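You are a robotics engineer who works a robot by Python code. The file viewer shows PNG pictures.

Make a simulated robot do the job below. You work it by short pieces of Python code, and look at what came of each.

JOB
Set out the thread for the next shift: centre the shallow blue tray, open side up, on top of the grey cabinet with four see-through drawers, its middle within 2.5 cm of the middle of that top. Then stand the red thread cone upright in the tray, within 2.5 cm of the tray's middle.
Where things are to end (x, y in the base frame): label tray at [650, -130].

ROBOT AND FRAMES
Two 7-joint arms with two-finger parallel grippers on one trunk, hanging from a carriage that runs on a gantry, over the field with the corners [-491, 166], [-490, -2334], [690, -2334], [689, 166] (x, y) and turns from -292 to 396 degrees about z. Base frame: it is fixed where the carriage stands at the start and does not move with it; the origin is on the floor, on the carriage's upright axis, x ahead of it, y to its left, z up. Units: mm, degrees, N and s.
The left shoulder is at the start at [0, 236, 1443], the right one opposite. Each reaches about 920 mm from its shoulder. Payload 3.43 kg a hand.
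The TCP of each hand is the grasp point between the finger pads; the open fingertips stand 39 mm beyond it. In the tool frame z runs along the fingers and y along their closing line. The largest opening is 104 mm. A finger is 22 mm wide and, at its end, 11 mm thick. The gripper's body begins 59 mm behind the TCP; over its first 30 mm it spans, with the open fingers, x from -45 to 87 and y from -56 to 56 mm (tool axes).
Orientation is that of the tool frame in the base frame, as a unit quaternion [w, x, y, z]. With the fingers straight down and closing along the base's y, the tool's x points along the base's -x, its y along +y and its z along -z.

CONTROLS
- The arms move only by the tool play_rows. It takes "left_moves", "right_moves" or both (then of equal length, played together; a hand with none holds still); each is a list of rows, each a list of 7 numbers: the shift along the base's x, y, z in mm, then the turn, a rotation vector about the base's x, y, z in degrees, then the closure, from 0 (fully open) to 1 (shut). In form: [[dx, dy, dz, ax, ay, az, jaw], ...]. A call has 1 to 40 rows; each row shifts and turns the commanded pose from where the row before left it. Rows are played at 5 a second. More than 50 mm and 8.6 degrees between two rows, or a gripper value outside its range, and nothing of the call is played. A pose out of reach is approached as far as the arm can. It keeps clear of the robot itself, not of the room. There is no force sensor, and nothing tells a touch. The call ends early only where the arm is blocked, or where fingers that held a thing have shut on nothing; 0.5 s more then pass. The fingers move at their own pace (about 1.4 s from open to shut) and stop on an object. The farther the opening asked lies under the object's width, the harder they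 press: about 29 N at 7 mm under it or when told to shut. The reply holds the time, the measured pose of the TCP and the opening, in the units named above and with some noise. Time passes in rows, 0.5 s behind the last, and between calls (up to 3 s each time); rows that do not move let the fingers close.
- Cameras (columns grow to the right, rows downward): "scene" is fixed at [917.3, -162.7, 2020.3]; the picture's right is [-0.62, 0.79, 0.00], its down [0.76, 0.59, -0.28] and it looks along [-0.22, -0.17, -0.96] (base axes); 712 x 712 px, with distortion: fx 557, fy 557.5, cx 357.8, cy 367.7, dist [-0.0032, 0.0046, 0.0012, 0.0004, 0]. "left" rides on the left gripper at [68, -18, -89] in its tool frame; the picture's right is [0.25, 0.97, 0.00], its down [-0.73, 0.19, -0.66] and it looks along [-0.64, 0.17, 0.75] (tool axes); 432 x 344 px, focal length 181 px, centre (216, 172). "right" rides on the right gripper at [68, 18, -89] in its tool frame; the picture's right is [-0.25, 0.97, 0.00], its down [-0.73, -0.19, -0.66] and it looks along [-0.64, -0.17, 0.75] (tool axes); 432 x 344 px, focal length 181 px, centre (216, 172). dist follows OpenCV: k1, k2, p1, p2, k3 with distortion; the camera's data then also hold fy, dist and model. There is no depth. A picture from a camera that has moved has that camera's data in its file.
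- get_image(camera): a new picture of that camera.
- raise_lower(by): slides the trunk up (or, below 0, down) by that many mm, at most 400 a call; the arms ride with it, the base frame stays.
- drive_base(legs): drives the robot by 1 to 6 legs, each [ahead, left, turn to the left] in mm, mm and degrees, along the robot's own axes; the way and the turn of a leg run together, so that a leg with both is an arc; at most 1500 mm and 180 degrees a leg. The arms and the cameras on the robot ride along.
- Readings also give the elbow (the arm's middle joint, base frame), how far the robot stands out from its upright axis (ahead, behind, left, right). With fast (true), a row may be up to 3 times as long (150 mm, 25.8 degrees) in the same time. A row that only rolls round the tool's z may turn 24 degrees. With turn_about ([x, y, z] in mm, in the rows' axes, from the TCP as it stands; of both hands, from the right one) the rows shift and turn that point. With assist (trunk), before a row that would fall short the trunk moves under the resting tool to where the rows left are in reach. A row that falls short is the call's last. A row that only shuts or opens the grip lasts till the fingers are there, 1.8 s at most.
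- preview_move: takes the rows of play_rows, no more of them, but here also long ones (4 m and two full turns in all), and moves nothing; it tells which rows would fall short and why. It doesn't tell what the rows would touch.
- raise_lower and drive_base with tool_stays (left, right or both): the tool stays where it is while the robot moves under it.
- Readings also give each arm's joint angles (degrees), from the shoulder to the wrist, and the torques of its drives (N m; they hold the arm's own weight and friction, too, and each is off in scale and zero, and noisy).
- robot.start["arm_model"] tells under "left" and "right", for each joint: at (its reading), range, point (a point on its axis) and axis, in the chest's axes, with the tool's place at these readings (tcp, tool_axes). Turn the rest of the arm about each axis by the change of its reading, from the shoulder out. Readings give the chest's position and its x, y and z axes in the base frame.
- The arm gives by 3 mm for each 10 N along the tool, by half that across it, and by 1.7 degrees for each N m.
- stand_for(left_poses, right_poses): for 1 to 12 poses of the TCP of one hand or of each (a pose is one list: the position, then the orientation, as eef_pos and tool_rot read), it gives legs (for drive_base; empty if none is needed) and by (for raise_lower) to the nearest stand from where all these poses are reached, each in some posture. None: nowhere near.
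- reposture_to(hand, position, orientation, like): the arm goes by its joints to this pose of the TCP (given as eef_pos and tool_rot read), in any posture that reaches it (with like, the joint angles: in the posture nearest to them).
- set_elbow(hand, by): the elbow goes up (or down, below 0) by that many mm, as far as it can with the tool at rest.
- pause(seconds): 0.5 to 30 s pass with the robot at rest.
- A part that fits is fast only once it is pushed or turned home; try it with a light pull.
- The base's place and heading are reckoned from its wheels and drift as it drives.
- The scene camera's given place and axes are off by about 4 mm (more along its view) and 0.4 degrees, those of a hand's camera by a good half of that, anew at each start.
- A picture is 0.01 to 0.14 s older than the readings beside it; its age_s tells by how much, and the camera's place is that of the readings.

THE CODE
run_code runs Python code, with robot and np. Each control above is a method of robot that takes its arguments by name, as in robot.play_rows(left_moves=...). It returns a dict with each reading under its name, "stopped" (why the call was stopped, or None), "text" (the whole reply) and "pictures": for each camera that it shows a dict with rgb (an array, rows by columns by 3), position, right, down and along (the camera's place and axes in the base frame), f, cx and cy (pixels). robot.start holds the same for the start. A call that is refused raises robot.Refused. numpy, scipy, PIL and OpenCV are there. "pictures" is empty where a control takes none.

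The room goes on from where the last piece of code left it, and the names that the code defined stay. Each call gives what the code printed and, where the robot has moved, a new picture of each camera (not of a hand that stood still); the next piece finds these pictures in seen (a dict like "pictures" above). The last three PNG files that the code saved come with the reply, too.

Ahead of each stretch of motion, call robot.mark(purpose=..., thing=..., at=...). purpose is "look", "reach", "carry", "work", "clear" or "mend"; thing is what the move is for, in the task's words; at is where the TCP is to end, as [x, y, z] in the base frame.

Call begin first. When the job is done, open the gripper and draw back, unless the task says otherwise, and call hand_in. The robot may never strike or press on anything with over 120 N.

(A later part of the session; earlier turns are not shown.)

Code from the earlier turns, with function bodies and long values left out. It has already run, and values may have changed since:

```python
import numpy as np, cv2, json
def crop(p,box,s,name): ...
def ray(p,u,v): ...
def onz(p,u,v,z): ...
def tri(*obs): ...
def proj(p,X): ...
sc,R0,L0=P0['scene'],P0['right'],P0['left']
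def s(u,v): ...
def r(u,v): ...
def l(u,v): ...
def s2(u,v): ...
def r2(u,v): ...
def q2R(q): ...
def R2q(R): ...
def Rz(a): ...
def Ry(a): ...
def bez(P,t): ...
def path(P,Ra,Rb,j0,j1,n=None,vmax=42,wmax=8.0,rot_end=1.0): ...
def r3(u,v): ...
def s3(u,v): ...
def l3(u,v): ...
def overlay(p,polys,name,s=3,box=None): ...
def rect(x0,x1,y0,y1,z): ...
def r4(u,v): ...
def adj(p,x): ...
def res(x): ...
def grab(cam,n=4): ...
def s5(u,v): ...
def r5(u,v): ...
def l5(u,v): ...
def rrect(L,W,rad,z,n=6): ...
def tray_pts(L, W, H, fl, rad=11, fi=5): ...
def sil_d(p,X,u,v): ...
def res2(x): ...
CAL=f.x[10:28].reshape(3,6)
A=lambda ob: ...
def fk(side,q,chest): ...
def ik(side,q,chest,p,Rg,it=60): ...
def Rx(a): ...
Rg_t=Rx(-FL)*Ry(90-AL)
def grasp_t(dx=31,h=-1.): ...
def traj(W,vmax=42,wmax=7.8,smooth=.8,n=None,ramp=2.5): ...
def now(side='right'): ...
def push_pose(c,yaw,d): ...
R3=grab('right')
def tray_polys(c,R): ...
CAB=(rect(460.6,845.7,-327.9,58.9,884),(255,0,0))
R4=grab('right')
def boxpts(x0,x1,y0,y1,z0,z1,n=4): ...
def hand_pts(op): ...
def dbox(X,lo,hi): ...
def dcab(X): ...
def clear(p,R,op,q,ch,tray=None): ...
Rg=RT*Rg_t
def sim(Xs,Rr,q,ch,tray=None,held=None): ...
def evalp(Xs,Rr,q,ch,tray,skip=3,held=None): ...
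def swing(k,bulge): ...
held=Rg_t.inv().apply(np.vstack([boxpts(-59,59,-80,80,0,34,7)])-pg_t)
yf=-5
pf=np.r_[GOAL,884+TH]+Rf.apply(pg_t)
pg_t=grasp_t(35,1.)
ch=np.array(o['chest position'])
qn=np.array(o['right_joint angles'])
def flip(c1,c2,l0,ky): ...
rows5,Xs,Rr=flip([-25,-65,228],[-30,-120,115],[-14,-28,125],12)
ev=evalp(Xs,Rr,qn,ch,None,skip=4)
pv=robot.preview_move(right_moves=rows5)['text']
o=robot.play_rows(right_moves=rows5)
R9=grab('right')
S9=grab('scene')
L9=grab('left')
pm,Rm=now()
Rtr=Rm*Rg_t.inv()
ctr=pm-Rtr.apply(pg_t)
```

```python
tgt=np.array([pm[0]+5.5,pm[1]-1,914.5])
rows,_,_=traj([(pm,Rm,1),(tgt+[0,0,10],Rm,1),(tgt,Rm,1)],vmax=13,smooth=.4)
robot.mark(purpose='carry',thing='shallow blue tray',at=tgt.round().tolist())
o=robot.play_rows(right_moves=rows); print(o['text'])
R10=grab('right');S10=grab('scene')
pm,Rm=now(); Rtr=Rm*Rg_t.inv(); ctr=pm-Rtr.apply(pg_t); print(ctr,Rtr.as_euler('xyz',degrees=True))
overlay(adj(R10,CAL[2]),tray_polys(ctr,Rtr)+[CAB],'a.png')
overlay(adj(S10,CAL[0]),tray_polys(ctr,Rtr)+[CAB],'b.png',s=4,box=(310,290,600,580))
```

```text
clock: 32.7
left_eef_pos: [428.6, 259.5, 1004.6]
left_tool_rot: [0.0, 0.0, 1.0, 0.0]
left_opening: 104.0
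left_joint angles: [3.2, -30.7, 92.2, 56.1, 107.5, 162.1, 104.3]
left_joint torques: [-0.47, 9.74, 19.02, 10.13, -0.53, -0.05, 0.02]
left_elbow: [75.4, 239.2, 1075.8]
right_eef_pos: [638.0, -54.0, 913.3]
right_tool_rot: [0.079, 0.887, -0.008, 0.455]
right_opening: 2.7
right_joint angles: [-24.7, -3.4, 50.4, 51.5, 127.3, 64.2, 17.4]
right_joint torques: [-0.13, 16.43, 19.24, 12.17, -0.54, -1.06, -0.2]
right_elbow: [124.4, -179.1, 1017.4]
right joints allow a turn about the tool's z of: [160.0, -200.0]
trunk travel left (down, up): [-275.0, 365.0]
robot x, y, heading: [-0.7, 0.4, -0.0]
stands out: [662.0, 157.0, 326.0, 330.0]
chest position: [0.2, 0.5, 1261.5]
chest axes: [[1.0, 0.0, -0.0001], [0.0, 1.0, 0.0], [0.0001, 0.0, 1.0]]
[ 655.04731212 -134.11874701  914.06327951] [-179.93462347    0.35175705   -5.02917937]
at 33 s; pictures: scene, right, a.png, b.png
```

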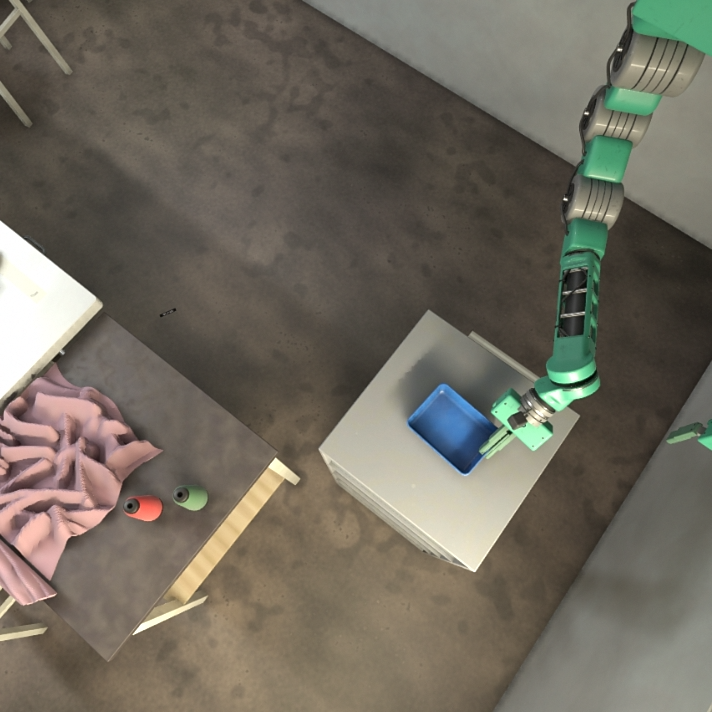

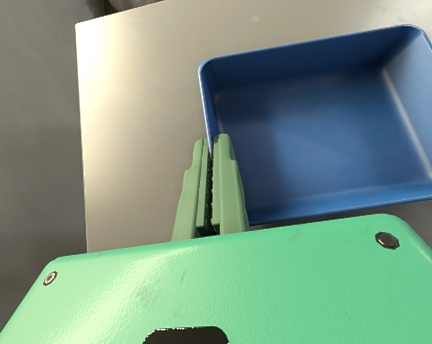

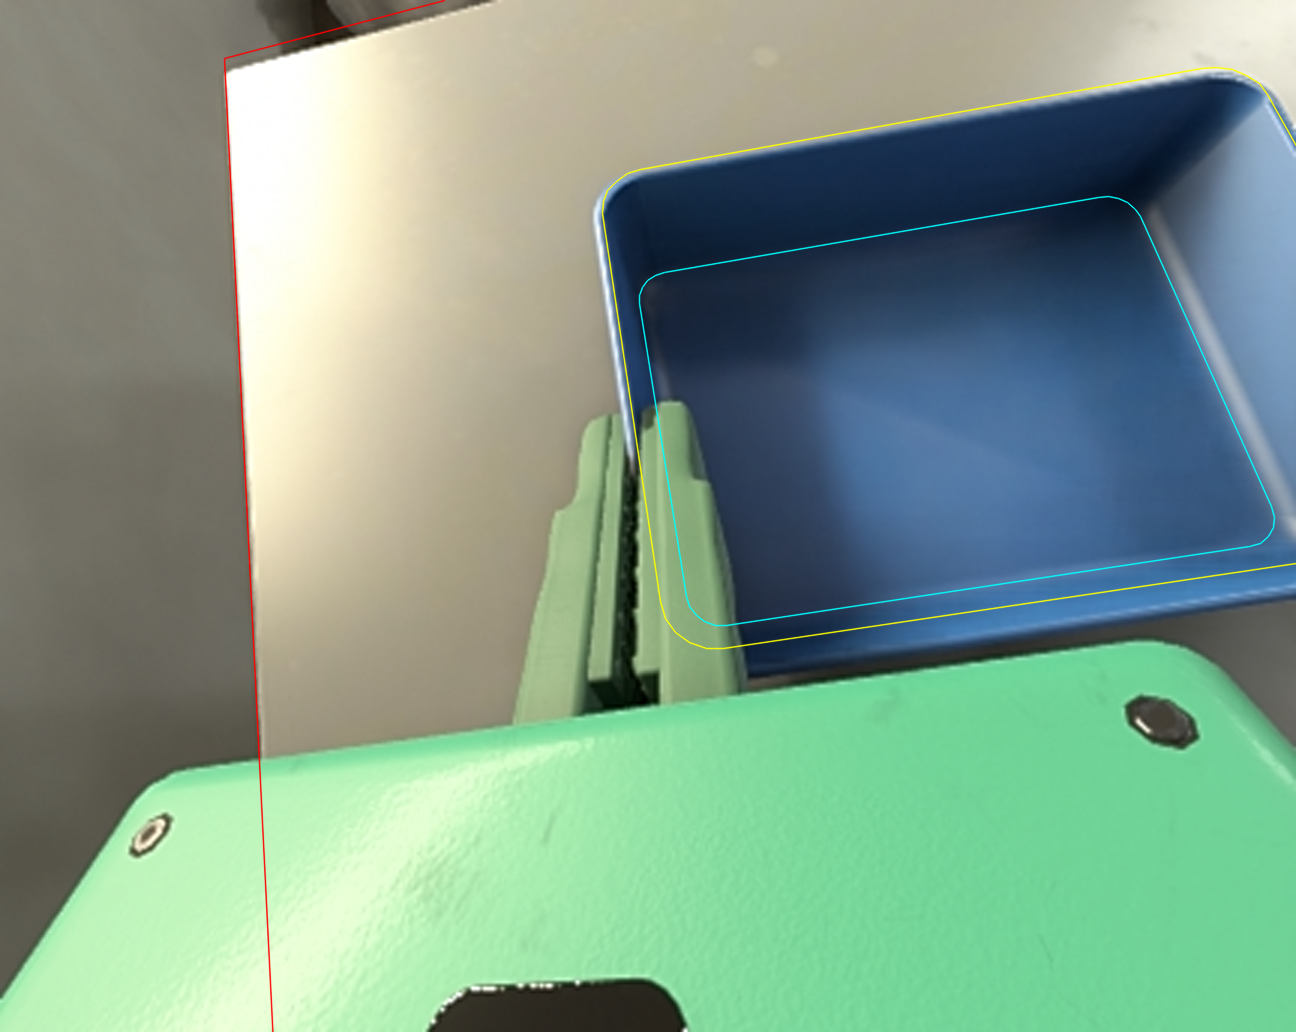

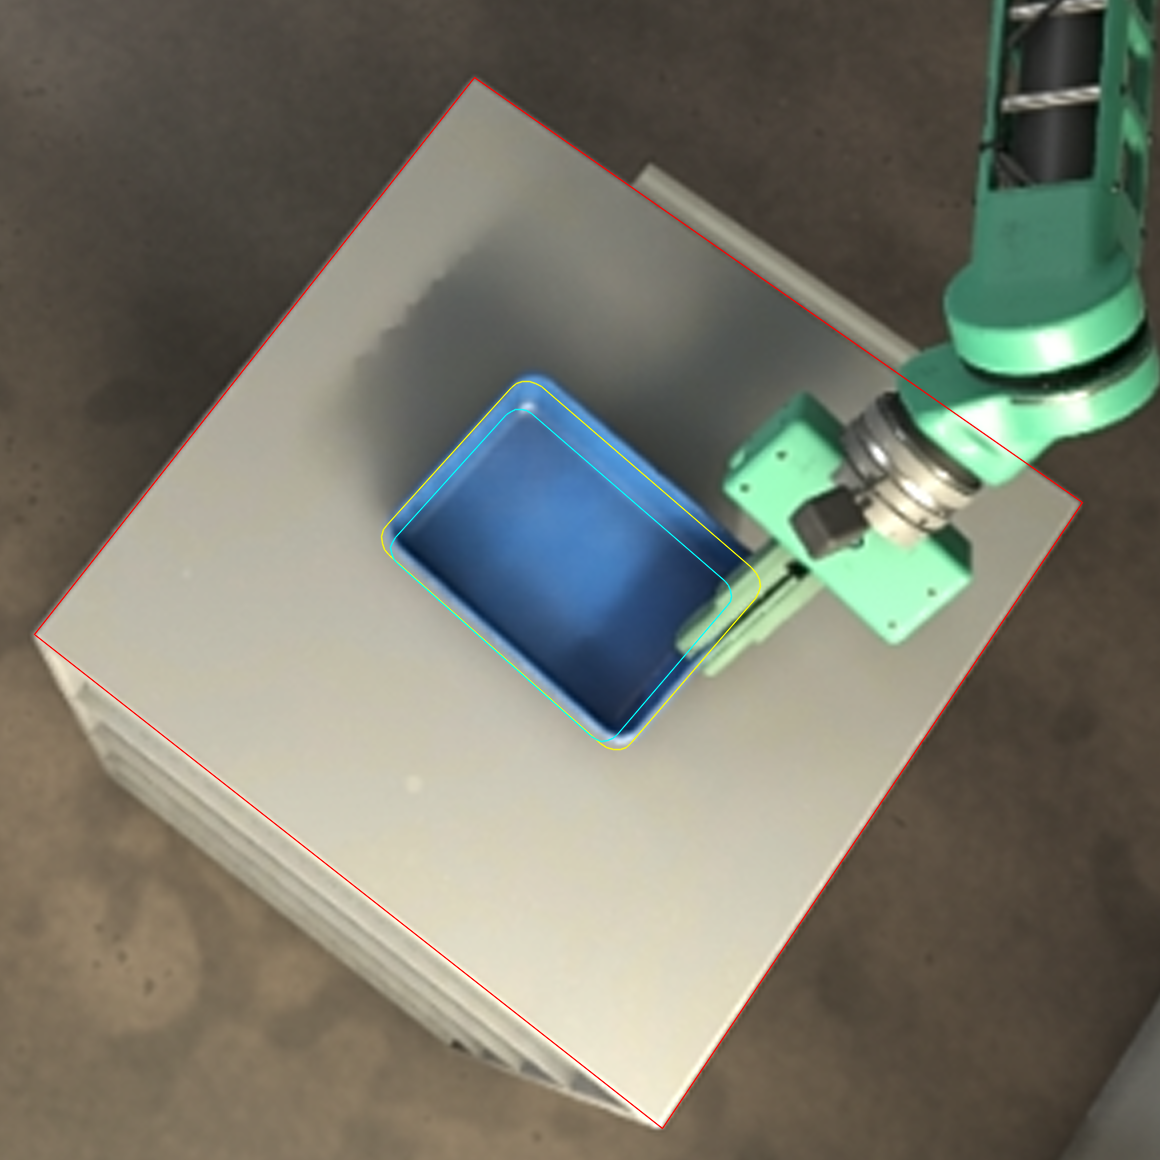

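```python
for k in (1,.5,0):
    a=lambda p,u,v:(adj(p,CAL[2]*k),u/3-.5,v/3-.5)
    sa=lambda u,v:(adj(sc,CAL[0]),*s(u,v)[1:])
    print(k,tri(a(R9,756,129),a(R10,765,57),sa(455,825)),tri(a(R9,294,133),a(R10,226,71),sa(702,1168),a(R3,187,754)),tri(a(R3,744,503),sa(943,554)),tri(a(R4,630,654),sa(802,484)))
def shift(p,q,box):
    g=lambda p:cv2.cvtColor(p['rgb'],cv2.COLOR_RGB2HSV)[box[1]:box[3],box[0]:box[2],1].astype(np.float32)
    return np.round(cv2.phaseCorrelate(g(p),g(q),cv2.createHanningWindow((box[2]-box[0],box[3]-box[1]),cv2.CV_32F))[0],2)
print(shift(R9,R10,(390,12,430,44)),shift(R9,R10,(185,45,225,85)))
```

```text
1 (array([ 787.8, -128.7,  880.7]), [1.1, 1.6, 1.0]) (array([845.5,  59.3, 882.2]), [1.6, 2.5, 0.1, 1.0]) (array([522.8, -11.1, 883. ]), [0.5, 0.5]) (array([536.8, -89.4, 883.2]), [0.8, 0.8])
0.5 (array([ 787.7, -128.4,  878.9]), [1.1, 1.7, 1.2]) (array([845.3,  59.5, 880.8]), [1.8, 2.4, 0.2, 0.9]) (array([523.2, -11.3, 883.7]), [0.8, 0.8]) (array([536.9, -89.4, 882.9]), [1.0, 1.0])
0 (array([ 787.5, -128.2,  877.1]), [1.1, 1.8, 1.4]) (array([845.2,  59.6, 879.3]), [2.0, 2.3, 0.4, 1.0]) (array([523.7, -11.5, 884.5]), [1.0, 1.0]) (array([537. , -89.5, 882.5]), [1.2, 1.2])
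[-0.16 -0.06] [-0.06  0.2 ]
at 33 s; pictures: none, as the robot has not moved
```

```python
pm,Rm=now(); Rc=Rz(-5)*Rx(180); JR=1-22/104
up=np.array([590,-120,992.]); p1=pm-[0,0,2.5]
rows,Xs,Rr=traj([(p1,Rm,JR),(p1+[-8,6,46],Rm,JR),(up,Rc,0)],vmax=30,wmax=8.3,smooth=.5)
print(Xs.round(1))
pv=robot.preview_move(right_moves=[[0,0,-2.5,0,0,0,1]]+rows+[[0,0,-190,0,0,0,0],[0,0,245,0,0,0,0]])['text'];print(pv)
assert 'every row' in pv
o=robot.play_rows(right_moves=[[0,0,-2.5,0,0,0,1]]); print(o['right_eef_pos'],o['right_joint torques'])
robot.mark(purpose='clear',thing='shallow blue tray',at=up.tolist())
o=robot.play_rows(right_moves=[[0,0,0,0,0,0,JR]]+rows); print(o['text'])
R11=grab('right');S11=grab('scene')
CAB=(rect(460.6,845.7,-327.9,58.9,881),(255,0,0))
ctr=np.array([651.5,-132.5,917]);Rtr=Rz(-5)*Rx(180)
overlay(adj(R11,CAL[2]),tray_polys(ctr,Rtr)+[CAB],'a.png')
overlay(adj(S11,CAL[0]),tray_polys(ctr,Rtr)+[CAB],'b.png',s=4,box=(310,290,600,580))
```

```text
[[ 638.   -54.   910.8    0.8]
 [ 637.1  -53.3  916.2    0.8]
 [ 634.2  -51.3  932.2    0.8]
 [ 627.8  -52.9  957.1    0.7]
 [ 621.9  -62.6  963.9    0.6]
 [ 616.4  -72.5  968.8    0.5]
 [ 610.9  -82.4  973.6    0.4]
 [ 605.4  -92.3  978.4    0.3]
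 [ 599.9 -102.2  983.3    0.2]
 [ 594.4 -112.1  988.1    0.1]
 [ 591.1 -118.   991.     0. ]
 [ 590.  -120.   992.     0. ]]
every row is in reach
[637.4, -53.1, 911.5] [-0.72, 16.15, 18.57, 11.53, -0.52, -1.05, -0.13]
clock: 36.7
left_eef_pos: [428.5, 259.6, 1004.6]
left_tool_rot: [0.0, 0.0, 1.0, 0.0]
left_opening: 104.0
left_joint angles: [3.2, -30.7, 92.2, 56.1, 107.5, 162.1, 104.3]
left_joint torques: [-0.53, 9.52, 19.12, 10.67, -0.52, -0.02, 0.02]
left_elbow: [75.4, 239.2, 1075.8]
right_eef_pos: [588.9, -118.2, 991.3]
right_tool_rot: [0.001, 0.999, -0.043, 0.004]
right_opening: 103.9
right_joint angles: [-11.3, 22.7, 63.0, 20.4, 130.1, 134.1, -33.6]
right_joint torques: [-0.09, 20.43, 18.41, 10.25, 0.06, -0.2, -0.26]
right_elbow: [221.1, -193.6, 1140.0]
right joints allow a turn about the tool's z of: [230.0, -140.0]
trunk travel left (down, up): [-275.0, 365.0]
robot x, y, heading: [-0.7, 0.4, -0.0]
stands out: [682.0, 157.0, 326.0, 319.0]
chest position: [0.2, 0.5, 1261.5]
chest axes: [[1.0, 0.0, -0.0001], [0.0, 1.0, 0.0], [0.0001, 0.0, 1.0]]
at 37 s; pictures: scene, right, a.png, b.png
```

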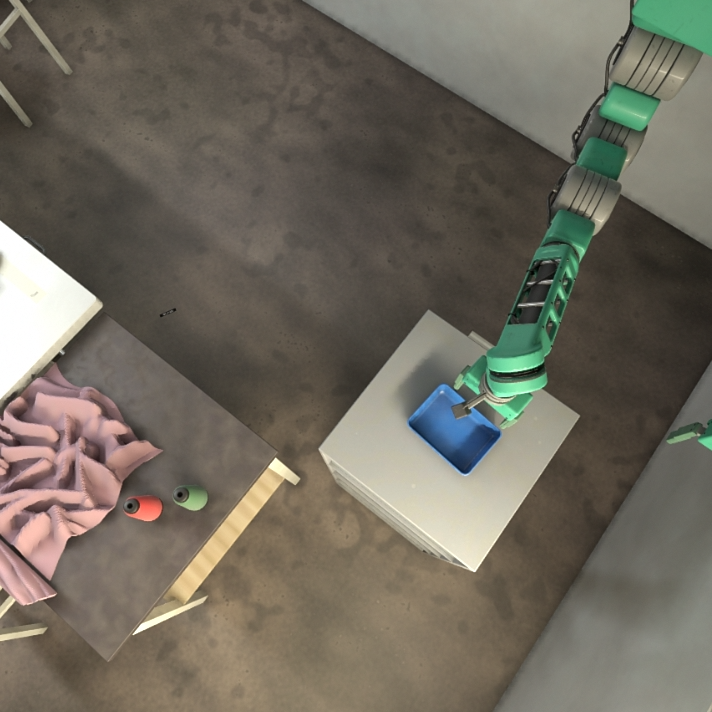

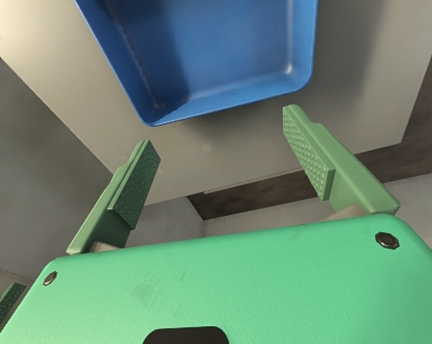

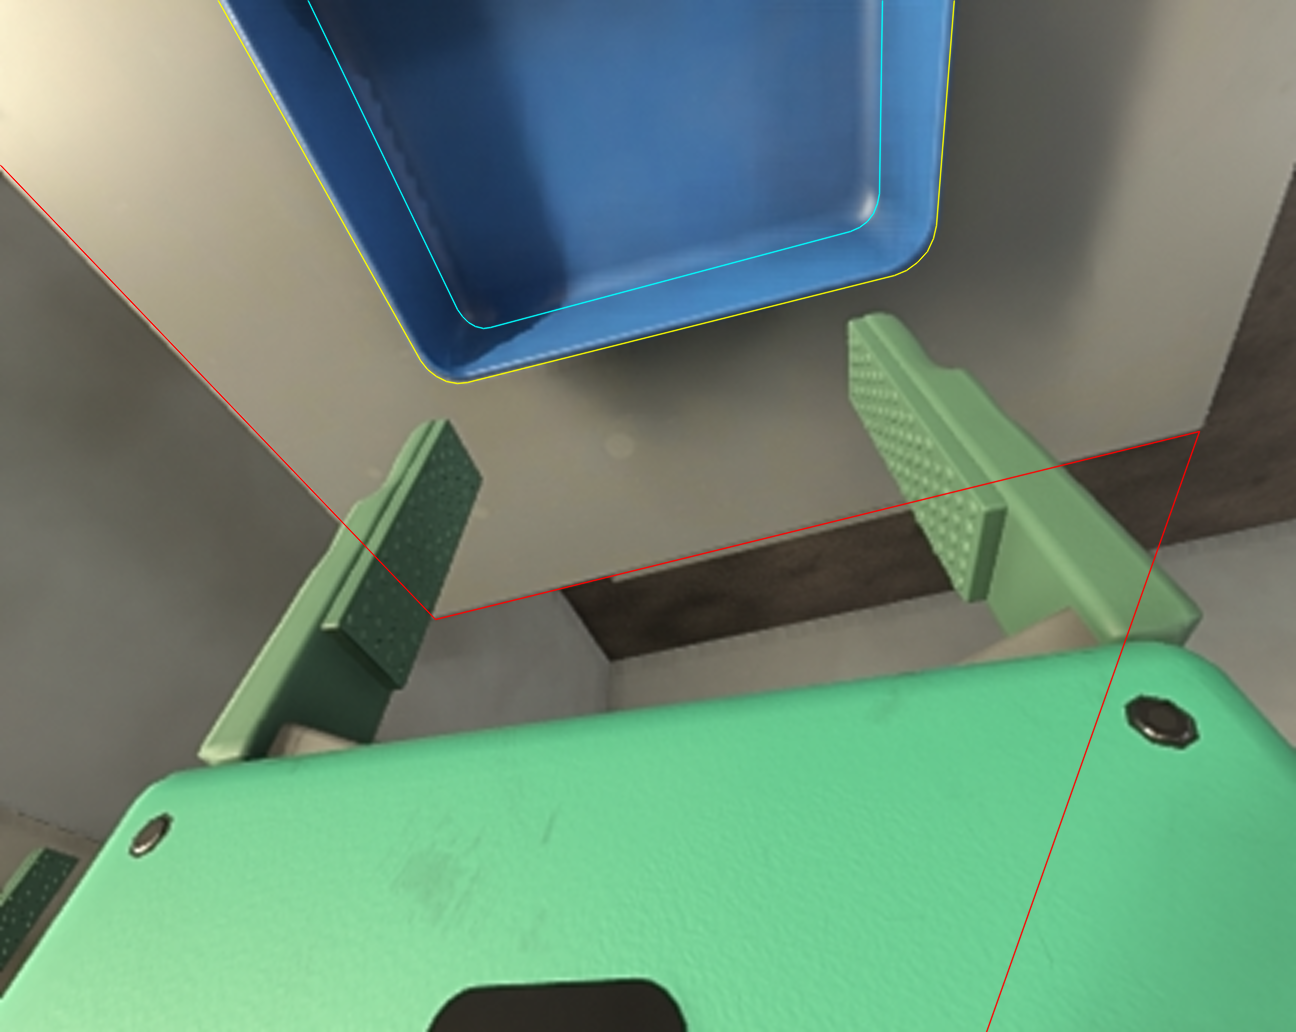

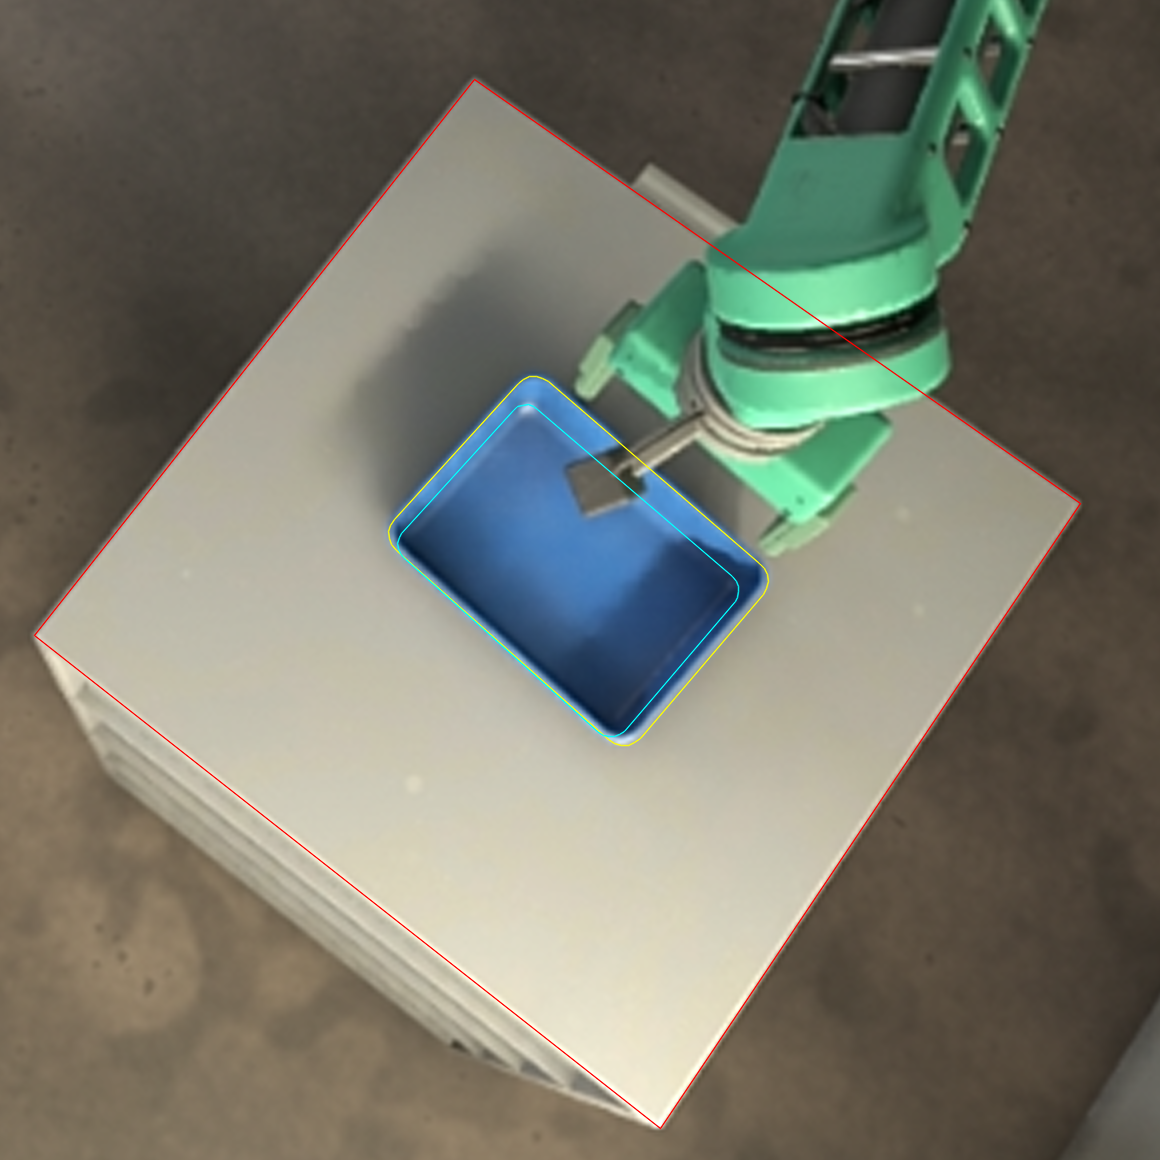

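```python
print('table',tri(A(s2(935,62)),A(r2(472,120))),'green top',tri(A(s2(450,272)),A(r2(410,635))))
gt=tri(A(s2(450,272)),A(r2(410,635)))[0]
red=onz(*A(s2(200,329)),gt[2]); print('red',red)
pm,Rm=now(); leg=[float(red[0]-pm[0]),float(red[1]-pm[1]),0]; print(leg)
robot.mark(purpose='reach',thing='red thread cone',at=[round(red[0]),round(red[1]),800])
o=robot.drive_base(legs=[leg]); print(o['text'])
R12=grab('right');S12=grab('scene');L12=grab('left')
crop(R12,(0,0,432,344),3,'a.png');crop(L12,(0,0,432,344),3,'b.png')
```

```text
table (array([ 901. , -426.4,  702.6]), [0.6, 0.6]) green top (array([1093.1, -504.2,  834.2]), [0.4, 0.4])
red [1173.57145019 -570.35086327  834.2       ]
[584.6714501866542, -452.15086327149135, 0]
clock: 41.0
left_eef_pos: [1014.3, -181.8, 1006.4]
left_tool_rot: [0.0, -0.002, 1.0, 0.0]
left_opening: 104.0
left_joint angles: [3.2, -30.7, 92.2, 56.1, 107.5, 162.1, 104.3]
left_joint torques: [-0.36, 9.49, 18.93, 10.69, -0.55, -0.01, 0.08]
left_elbow: [665.5, -204.6, 1077.6]
right_eef_pos: [1177.0, -560.8, 992.2]
right_tool_rot: [0.001, 0.999, -0.041, 0.005]
right_opening: 103.9
right_joint angles: [-11.3, 22.7, 63.0, 20.4, 130.1, 134.0, -33.6]
right_joint torques: [-0.69, 20.76, 17.87, 11.21, 0.13, -0.21, -0.11]
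right_elbow: [809.4, -633.3, 1137.0]
trunk travel left (down, up): [-275.0, 365.0]
robot x, y, heading: [586.1, -446.5, 0.3]
stands out: [682.0, 156.0, 326.0, 319.0]
chest position: [587.9, -442.7, 1261.5]
chest axes: [[1.0, 0.0043, 0.0002], [-0.0043, 1.0, -0.0001], [-0.0002, 0.0001, 1.0]]
at 41 s; pictures: scene, right, left, a.png, b.png
```

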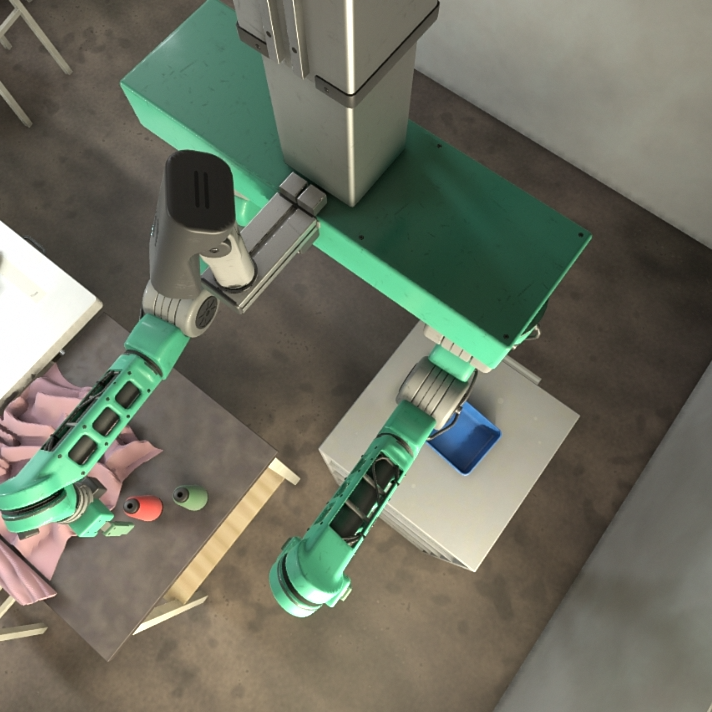

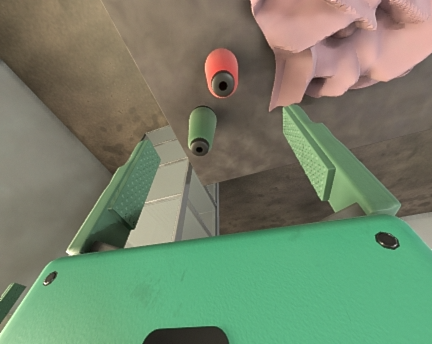

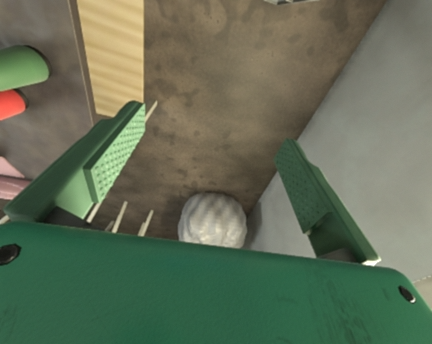

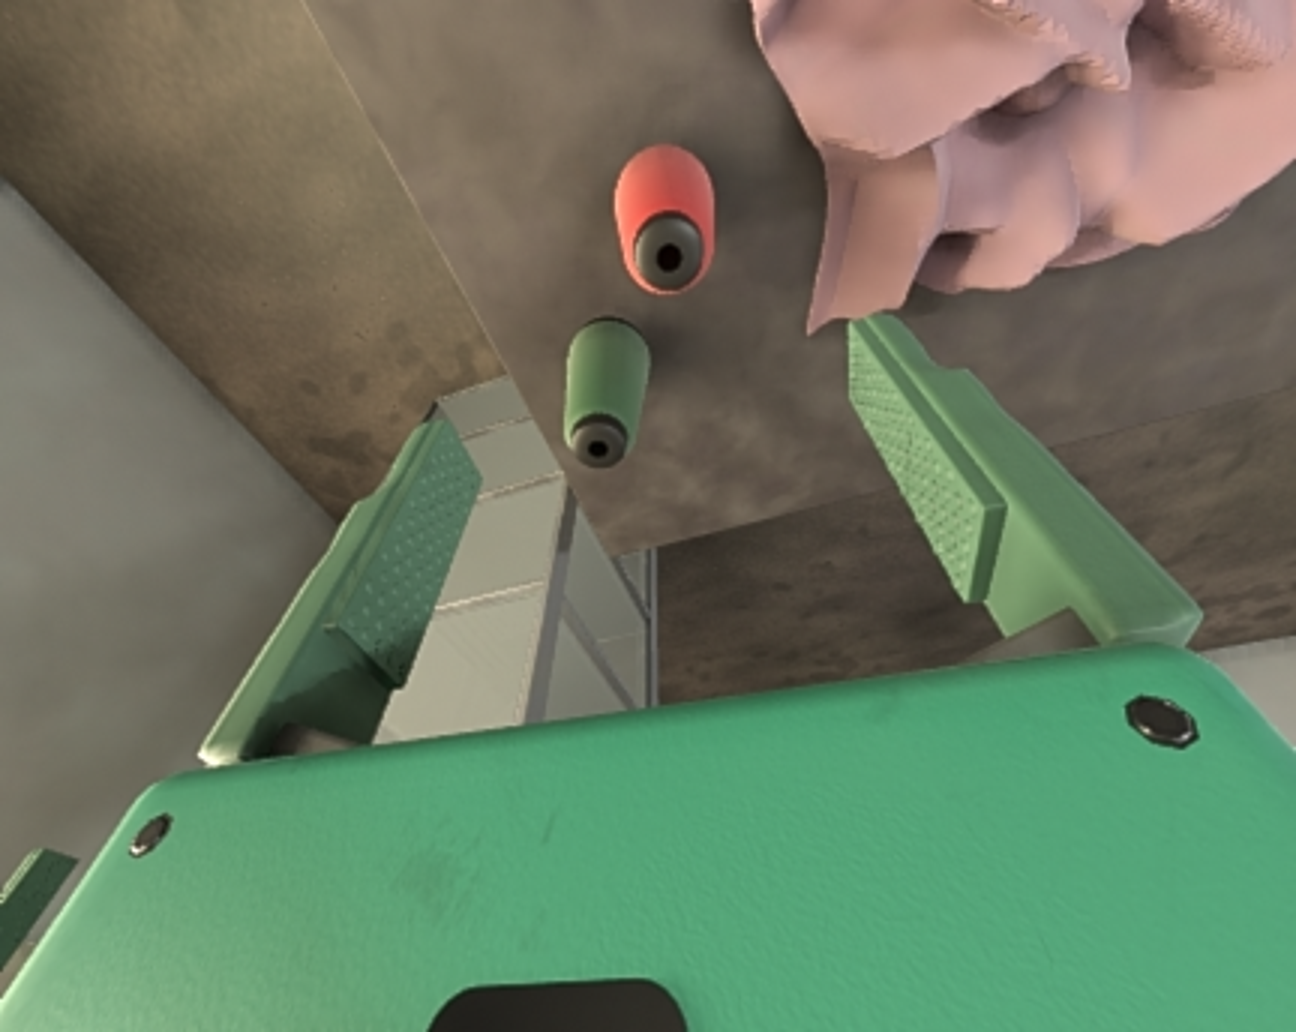

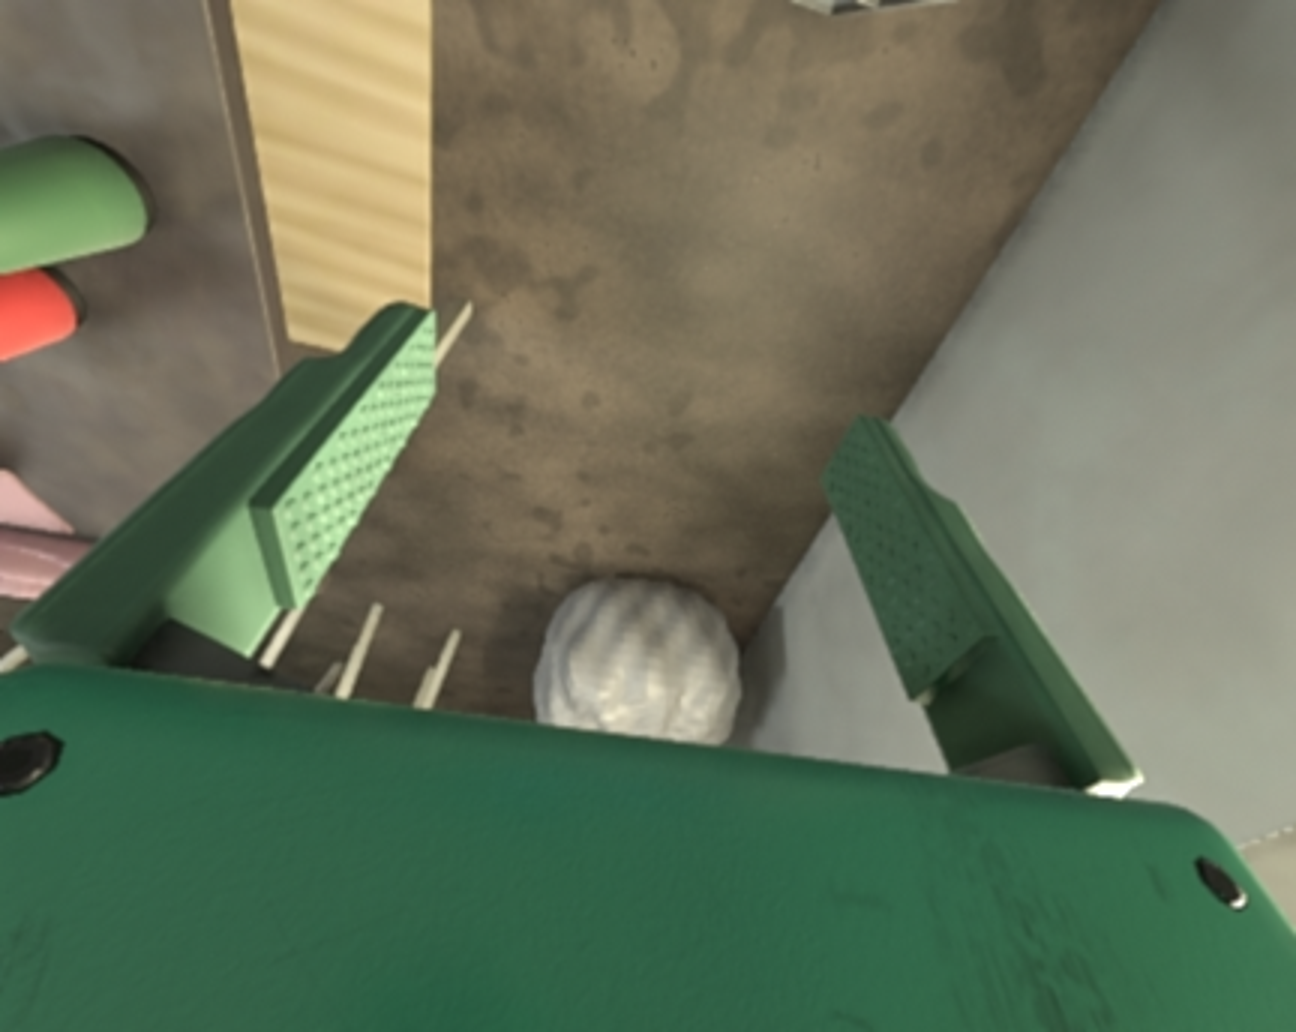

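```python
a=lambda p,u,v:(adj(p,CAL[2]),u/3-.5,v/3-.5)
print('red',tri(A(s2(200,329)),a(R12,669,258)),'green',tri(A(s2(450,272)),a(R12,598,448)),'corner',tri(A(s2(935,62)),a(R12,612,557)),'cloth',tri(A(s2(365,52)),a(R12,809,335)))
print('by hand cam',onz(*a(R12,669,258),834),onz(*a(R12,598,448),834),onz(*a(R12,612,557),702.6))
def circ(c,rad,z): t=np.linspace(0,2*np.pi,30); return np.c_[c[0]+rad*np.cos(t),c[1]+rad*np.sin(t),np.full(30,z)]
cr=onz(*a(R12,669,258),834)
def cone_polys(c,z0): return [(circ(c,31,z0+8),(255,255,0)),(circ(c,21,z0+112),(0,255,255)),(circ(c,15,z0+128),(255,255,255))]
overlay(adj(R12,CAL[2]),cone_polys(cr,702),'a.png',s=8,box=(170,30,290,170))
overlay(adj(S12,CAL[0]),cone_polys(red,702),'b.png',s=8,box=(100,460,220,550))
overlay(adj(L12,CAL[1]),cone_polys(red,702)+cone_polys(gt,702),'c.png',s=8,box=(0,30,100,140))
```

```text
red (array([1175.8, -571.7,  827.5]), [1.2, 1.2]) green (array([1094.7, -504.1,  829.1]), [1.4, 1.4]) corner (array([ 900.6, -426. ,  704. ]), [0.6, 0.6]) cloth (array([1062. , -642.3,  704.4]), [0.2, 0.2])
by hand cam [1178.31845324 -571.10874841  834.        ] [1098.58452996 -504.70633874  834.        ] [ 898.95761525 -425.91742351  702.6       ]
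at 41 s; pictures: a.png, b.png, c.png
```

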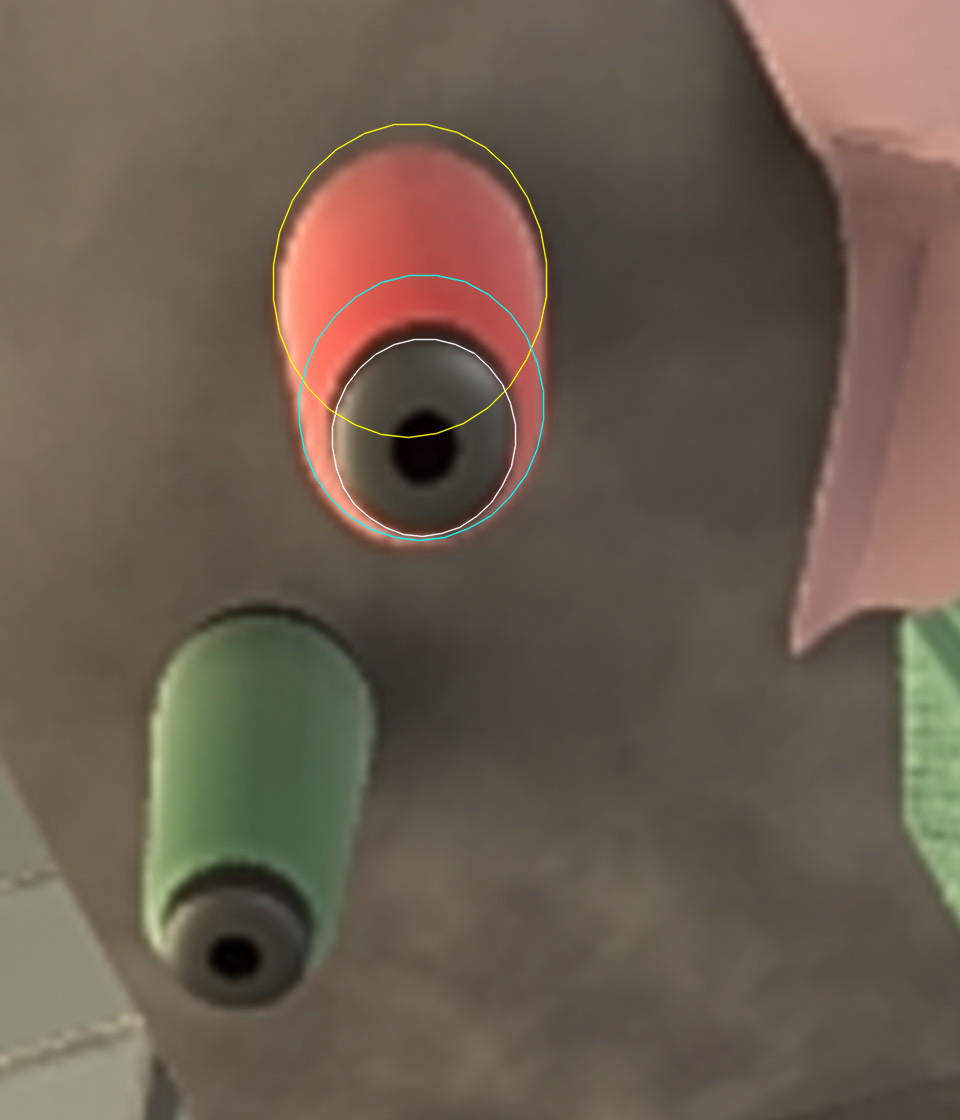

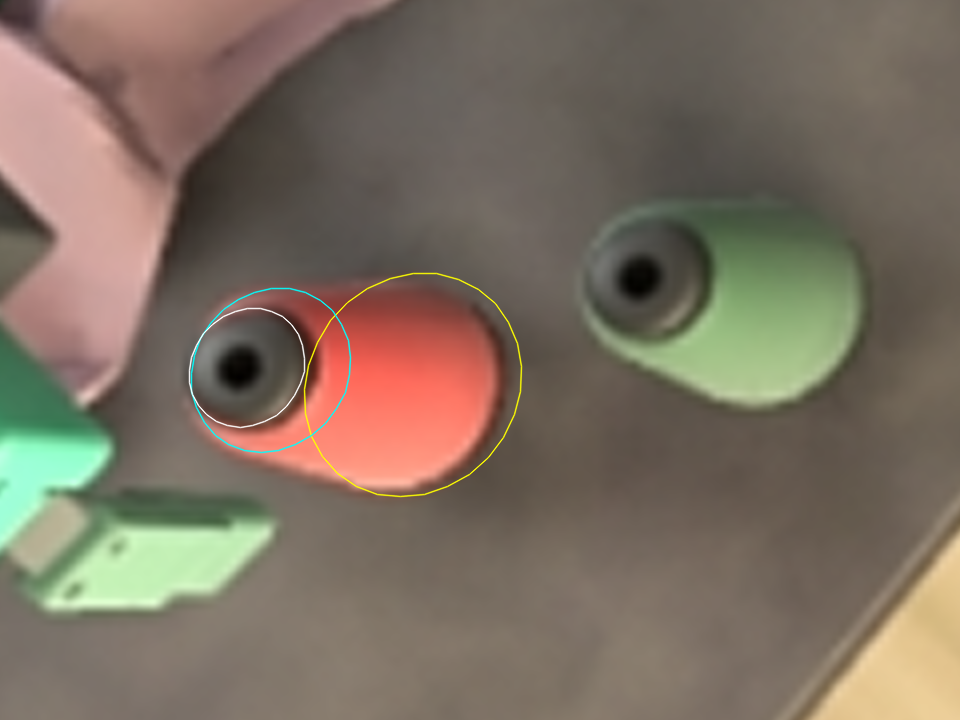

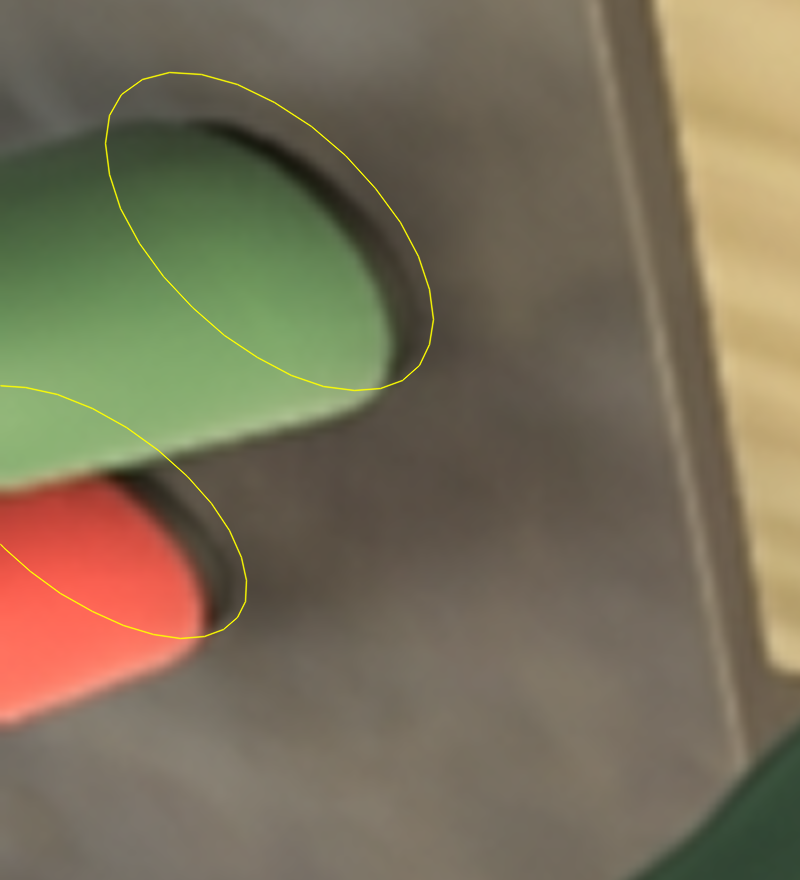

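```python
pm,Rm=now(); JC=1-84/104
rows,_,_=traj([(pm,Rm,0),([1176,-571.5,875],Rc,JC)],vmax=36,smooth=.4,ramp=2)
robot.mark(purpose='reach',thing='red thread cone',at=[1176,-571,794])
o=robot.play_rows(right_moves=rows); print(o['text'])
R13=grab('right')
def cone_polys(c,z0): return [(circ(c,29,z0+12),(255,255,0)),(circ(c,21.5,z0+110),(0,255,255)),(circ(c,5,z0+125),(255,255,255))]
overlay(adj(R13,CAL[2]),cone_polys([1176,-571.5],703),'a.png',s=4,box=(110,20,330,240))
```

```text
clock: 42.6
left_eef_pos: [1014.3, -181.8, 1006.4]
left_tool_rot: [0.0, -0.002, 1.0, 0.0]
left_opening: 104.0
left_joint angles: [3.2, -30.7, 92.2, 56.1, 107.5, 162.1, 104.3]
left_joint torques: [-0.32, 9.32, 18.94, 10.37, -0.48, 0.03, 0.04]
left_elbow: [665.5, -204.6, 1077.6]
right_eef_pos: [1176.6, -570.4, 875.2]
right_tool_rot: [0.001, 0.999, -0.044, -0.001]
right_opening: 84.7
right_joint angles: [-10.2, 19.8, 49.8, 26.1, 140.1, 118.1, -24.4]
right_joint torques: [-1.3, 19.86, 18.4, 11.22, 0.01, -0.12, -0.16]
right_elbow: [805.6, -640.2, 1090.7]
right joints allow a turn about the tool's z of: [200.0, -150.0]
trunk travel left (down, up): [-275.0, 365.0]
robot x, y, heading: [586.3, -446.7, 0.4]
stands out: [682.0, 157.0, 326.0, 318.0]
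chest position: [588.0, -442.7, 1261.5]
chest axes: [[1.0, 0.0044, 0.0001], [-0.0044, 1.0, 0.0], [-0.0001, 0.0, 1.0]]
at 43 s; pictures: scene, right, a.png
```

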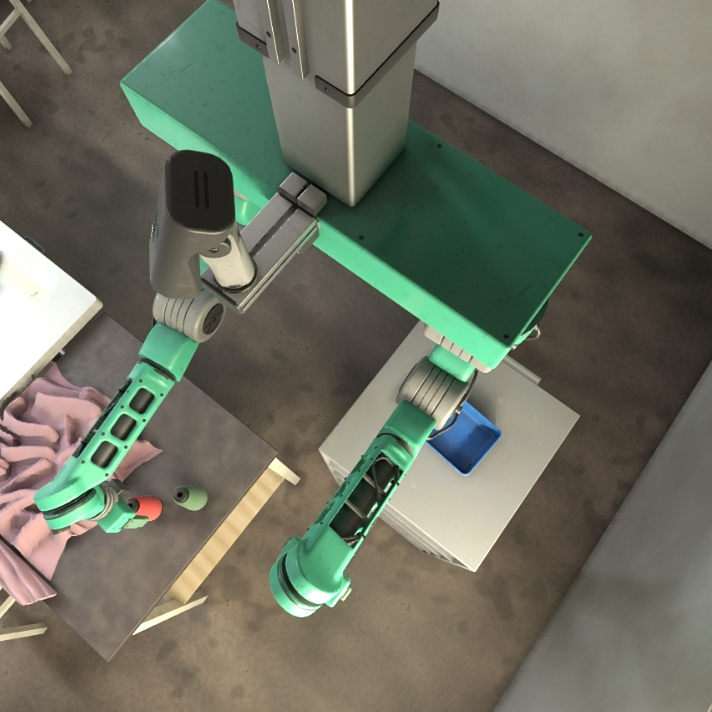

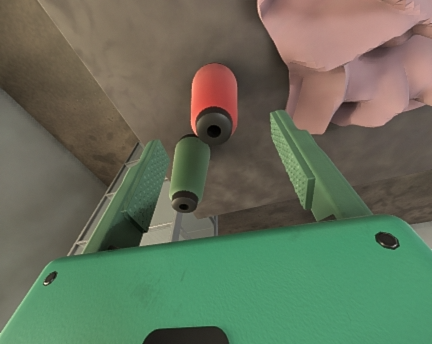

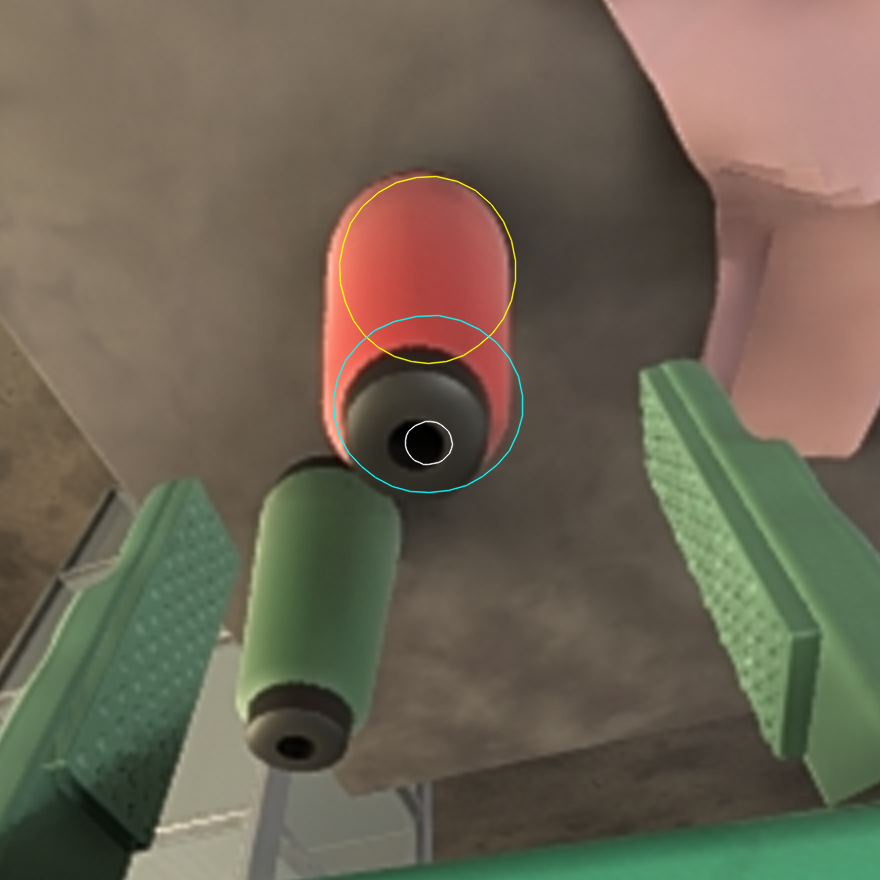

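```python
cr=onz(adj(R13,CAL[2]),110+416/4-.5,20+443/4-.5,828); print(cr)
pm,Rm=now()
rows,_,_=traj([(pm,Rm,JC),([(cr[0]+1176)/2,(cr[1]-570.4)/2,794],Rm,1-76/104)],vmax=30,smooth=.4,ramp=2)
o=robot.play_rows(right_moves=rows+[[0,0,0,0,0,0,1]]); print(o['text'])
R14=grab('right'); crop(R14,(0,0,432,344),3,'a.png')
```

```text
[1176.8780633  -569.09092214  828.        ]
clock: 45.3
left_eef_pos: [1014.3, -181.8, 1006.4]
left_tool_rot: [0.0, -0.002, 1.0, 0.0]
left_opening: 104.0
left_joint angles: [3.2, -30.7, 92.2, 56.1, 107.5, 162.1, 104.3]
left_joint torques: [-0.54, 9.47, 18.99, 10.58, -0.53, -0.03, 0.06]
left_elbow: [665.5, -204.6, 1077.6]
right_eef_pos: [1174.9, -570.1, 794.1]
right_tool_rot: [-0.001, 0.999, -0.045, 0.001]
right_opening: 45.9
right_joint angles: [-10.2, 22.9, 38.0, 25.9, 147.1, 104.9, -17.7]
right_joint torques: [-0.24, 20.71, 18.2, 10.5, 0.05, -0.09, -0.14]
right_elbow: [809.6, -638.1, 1067.7]
right joints allow a turn about the tool's z of: [190.0, -160.0]
trunk travel left (down, up): [-275.0, 365.0]
robot x, y, heading: [586.3, -446.7, 0.4]
stands out: [681.0, 157.0, 326.0, 318.0]
chest position: [587.9, -442.7, 1261.5]
chest axes: [[1.0, 0.0044, 0.0], [-0.0044, 1.0, 0.0], [0.0, 0.0, 1.0]]
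at 45 s; pictures: scene, right, a.png
```

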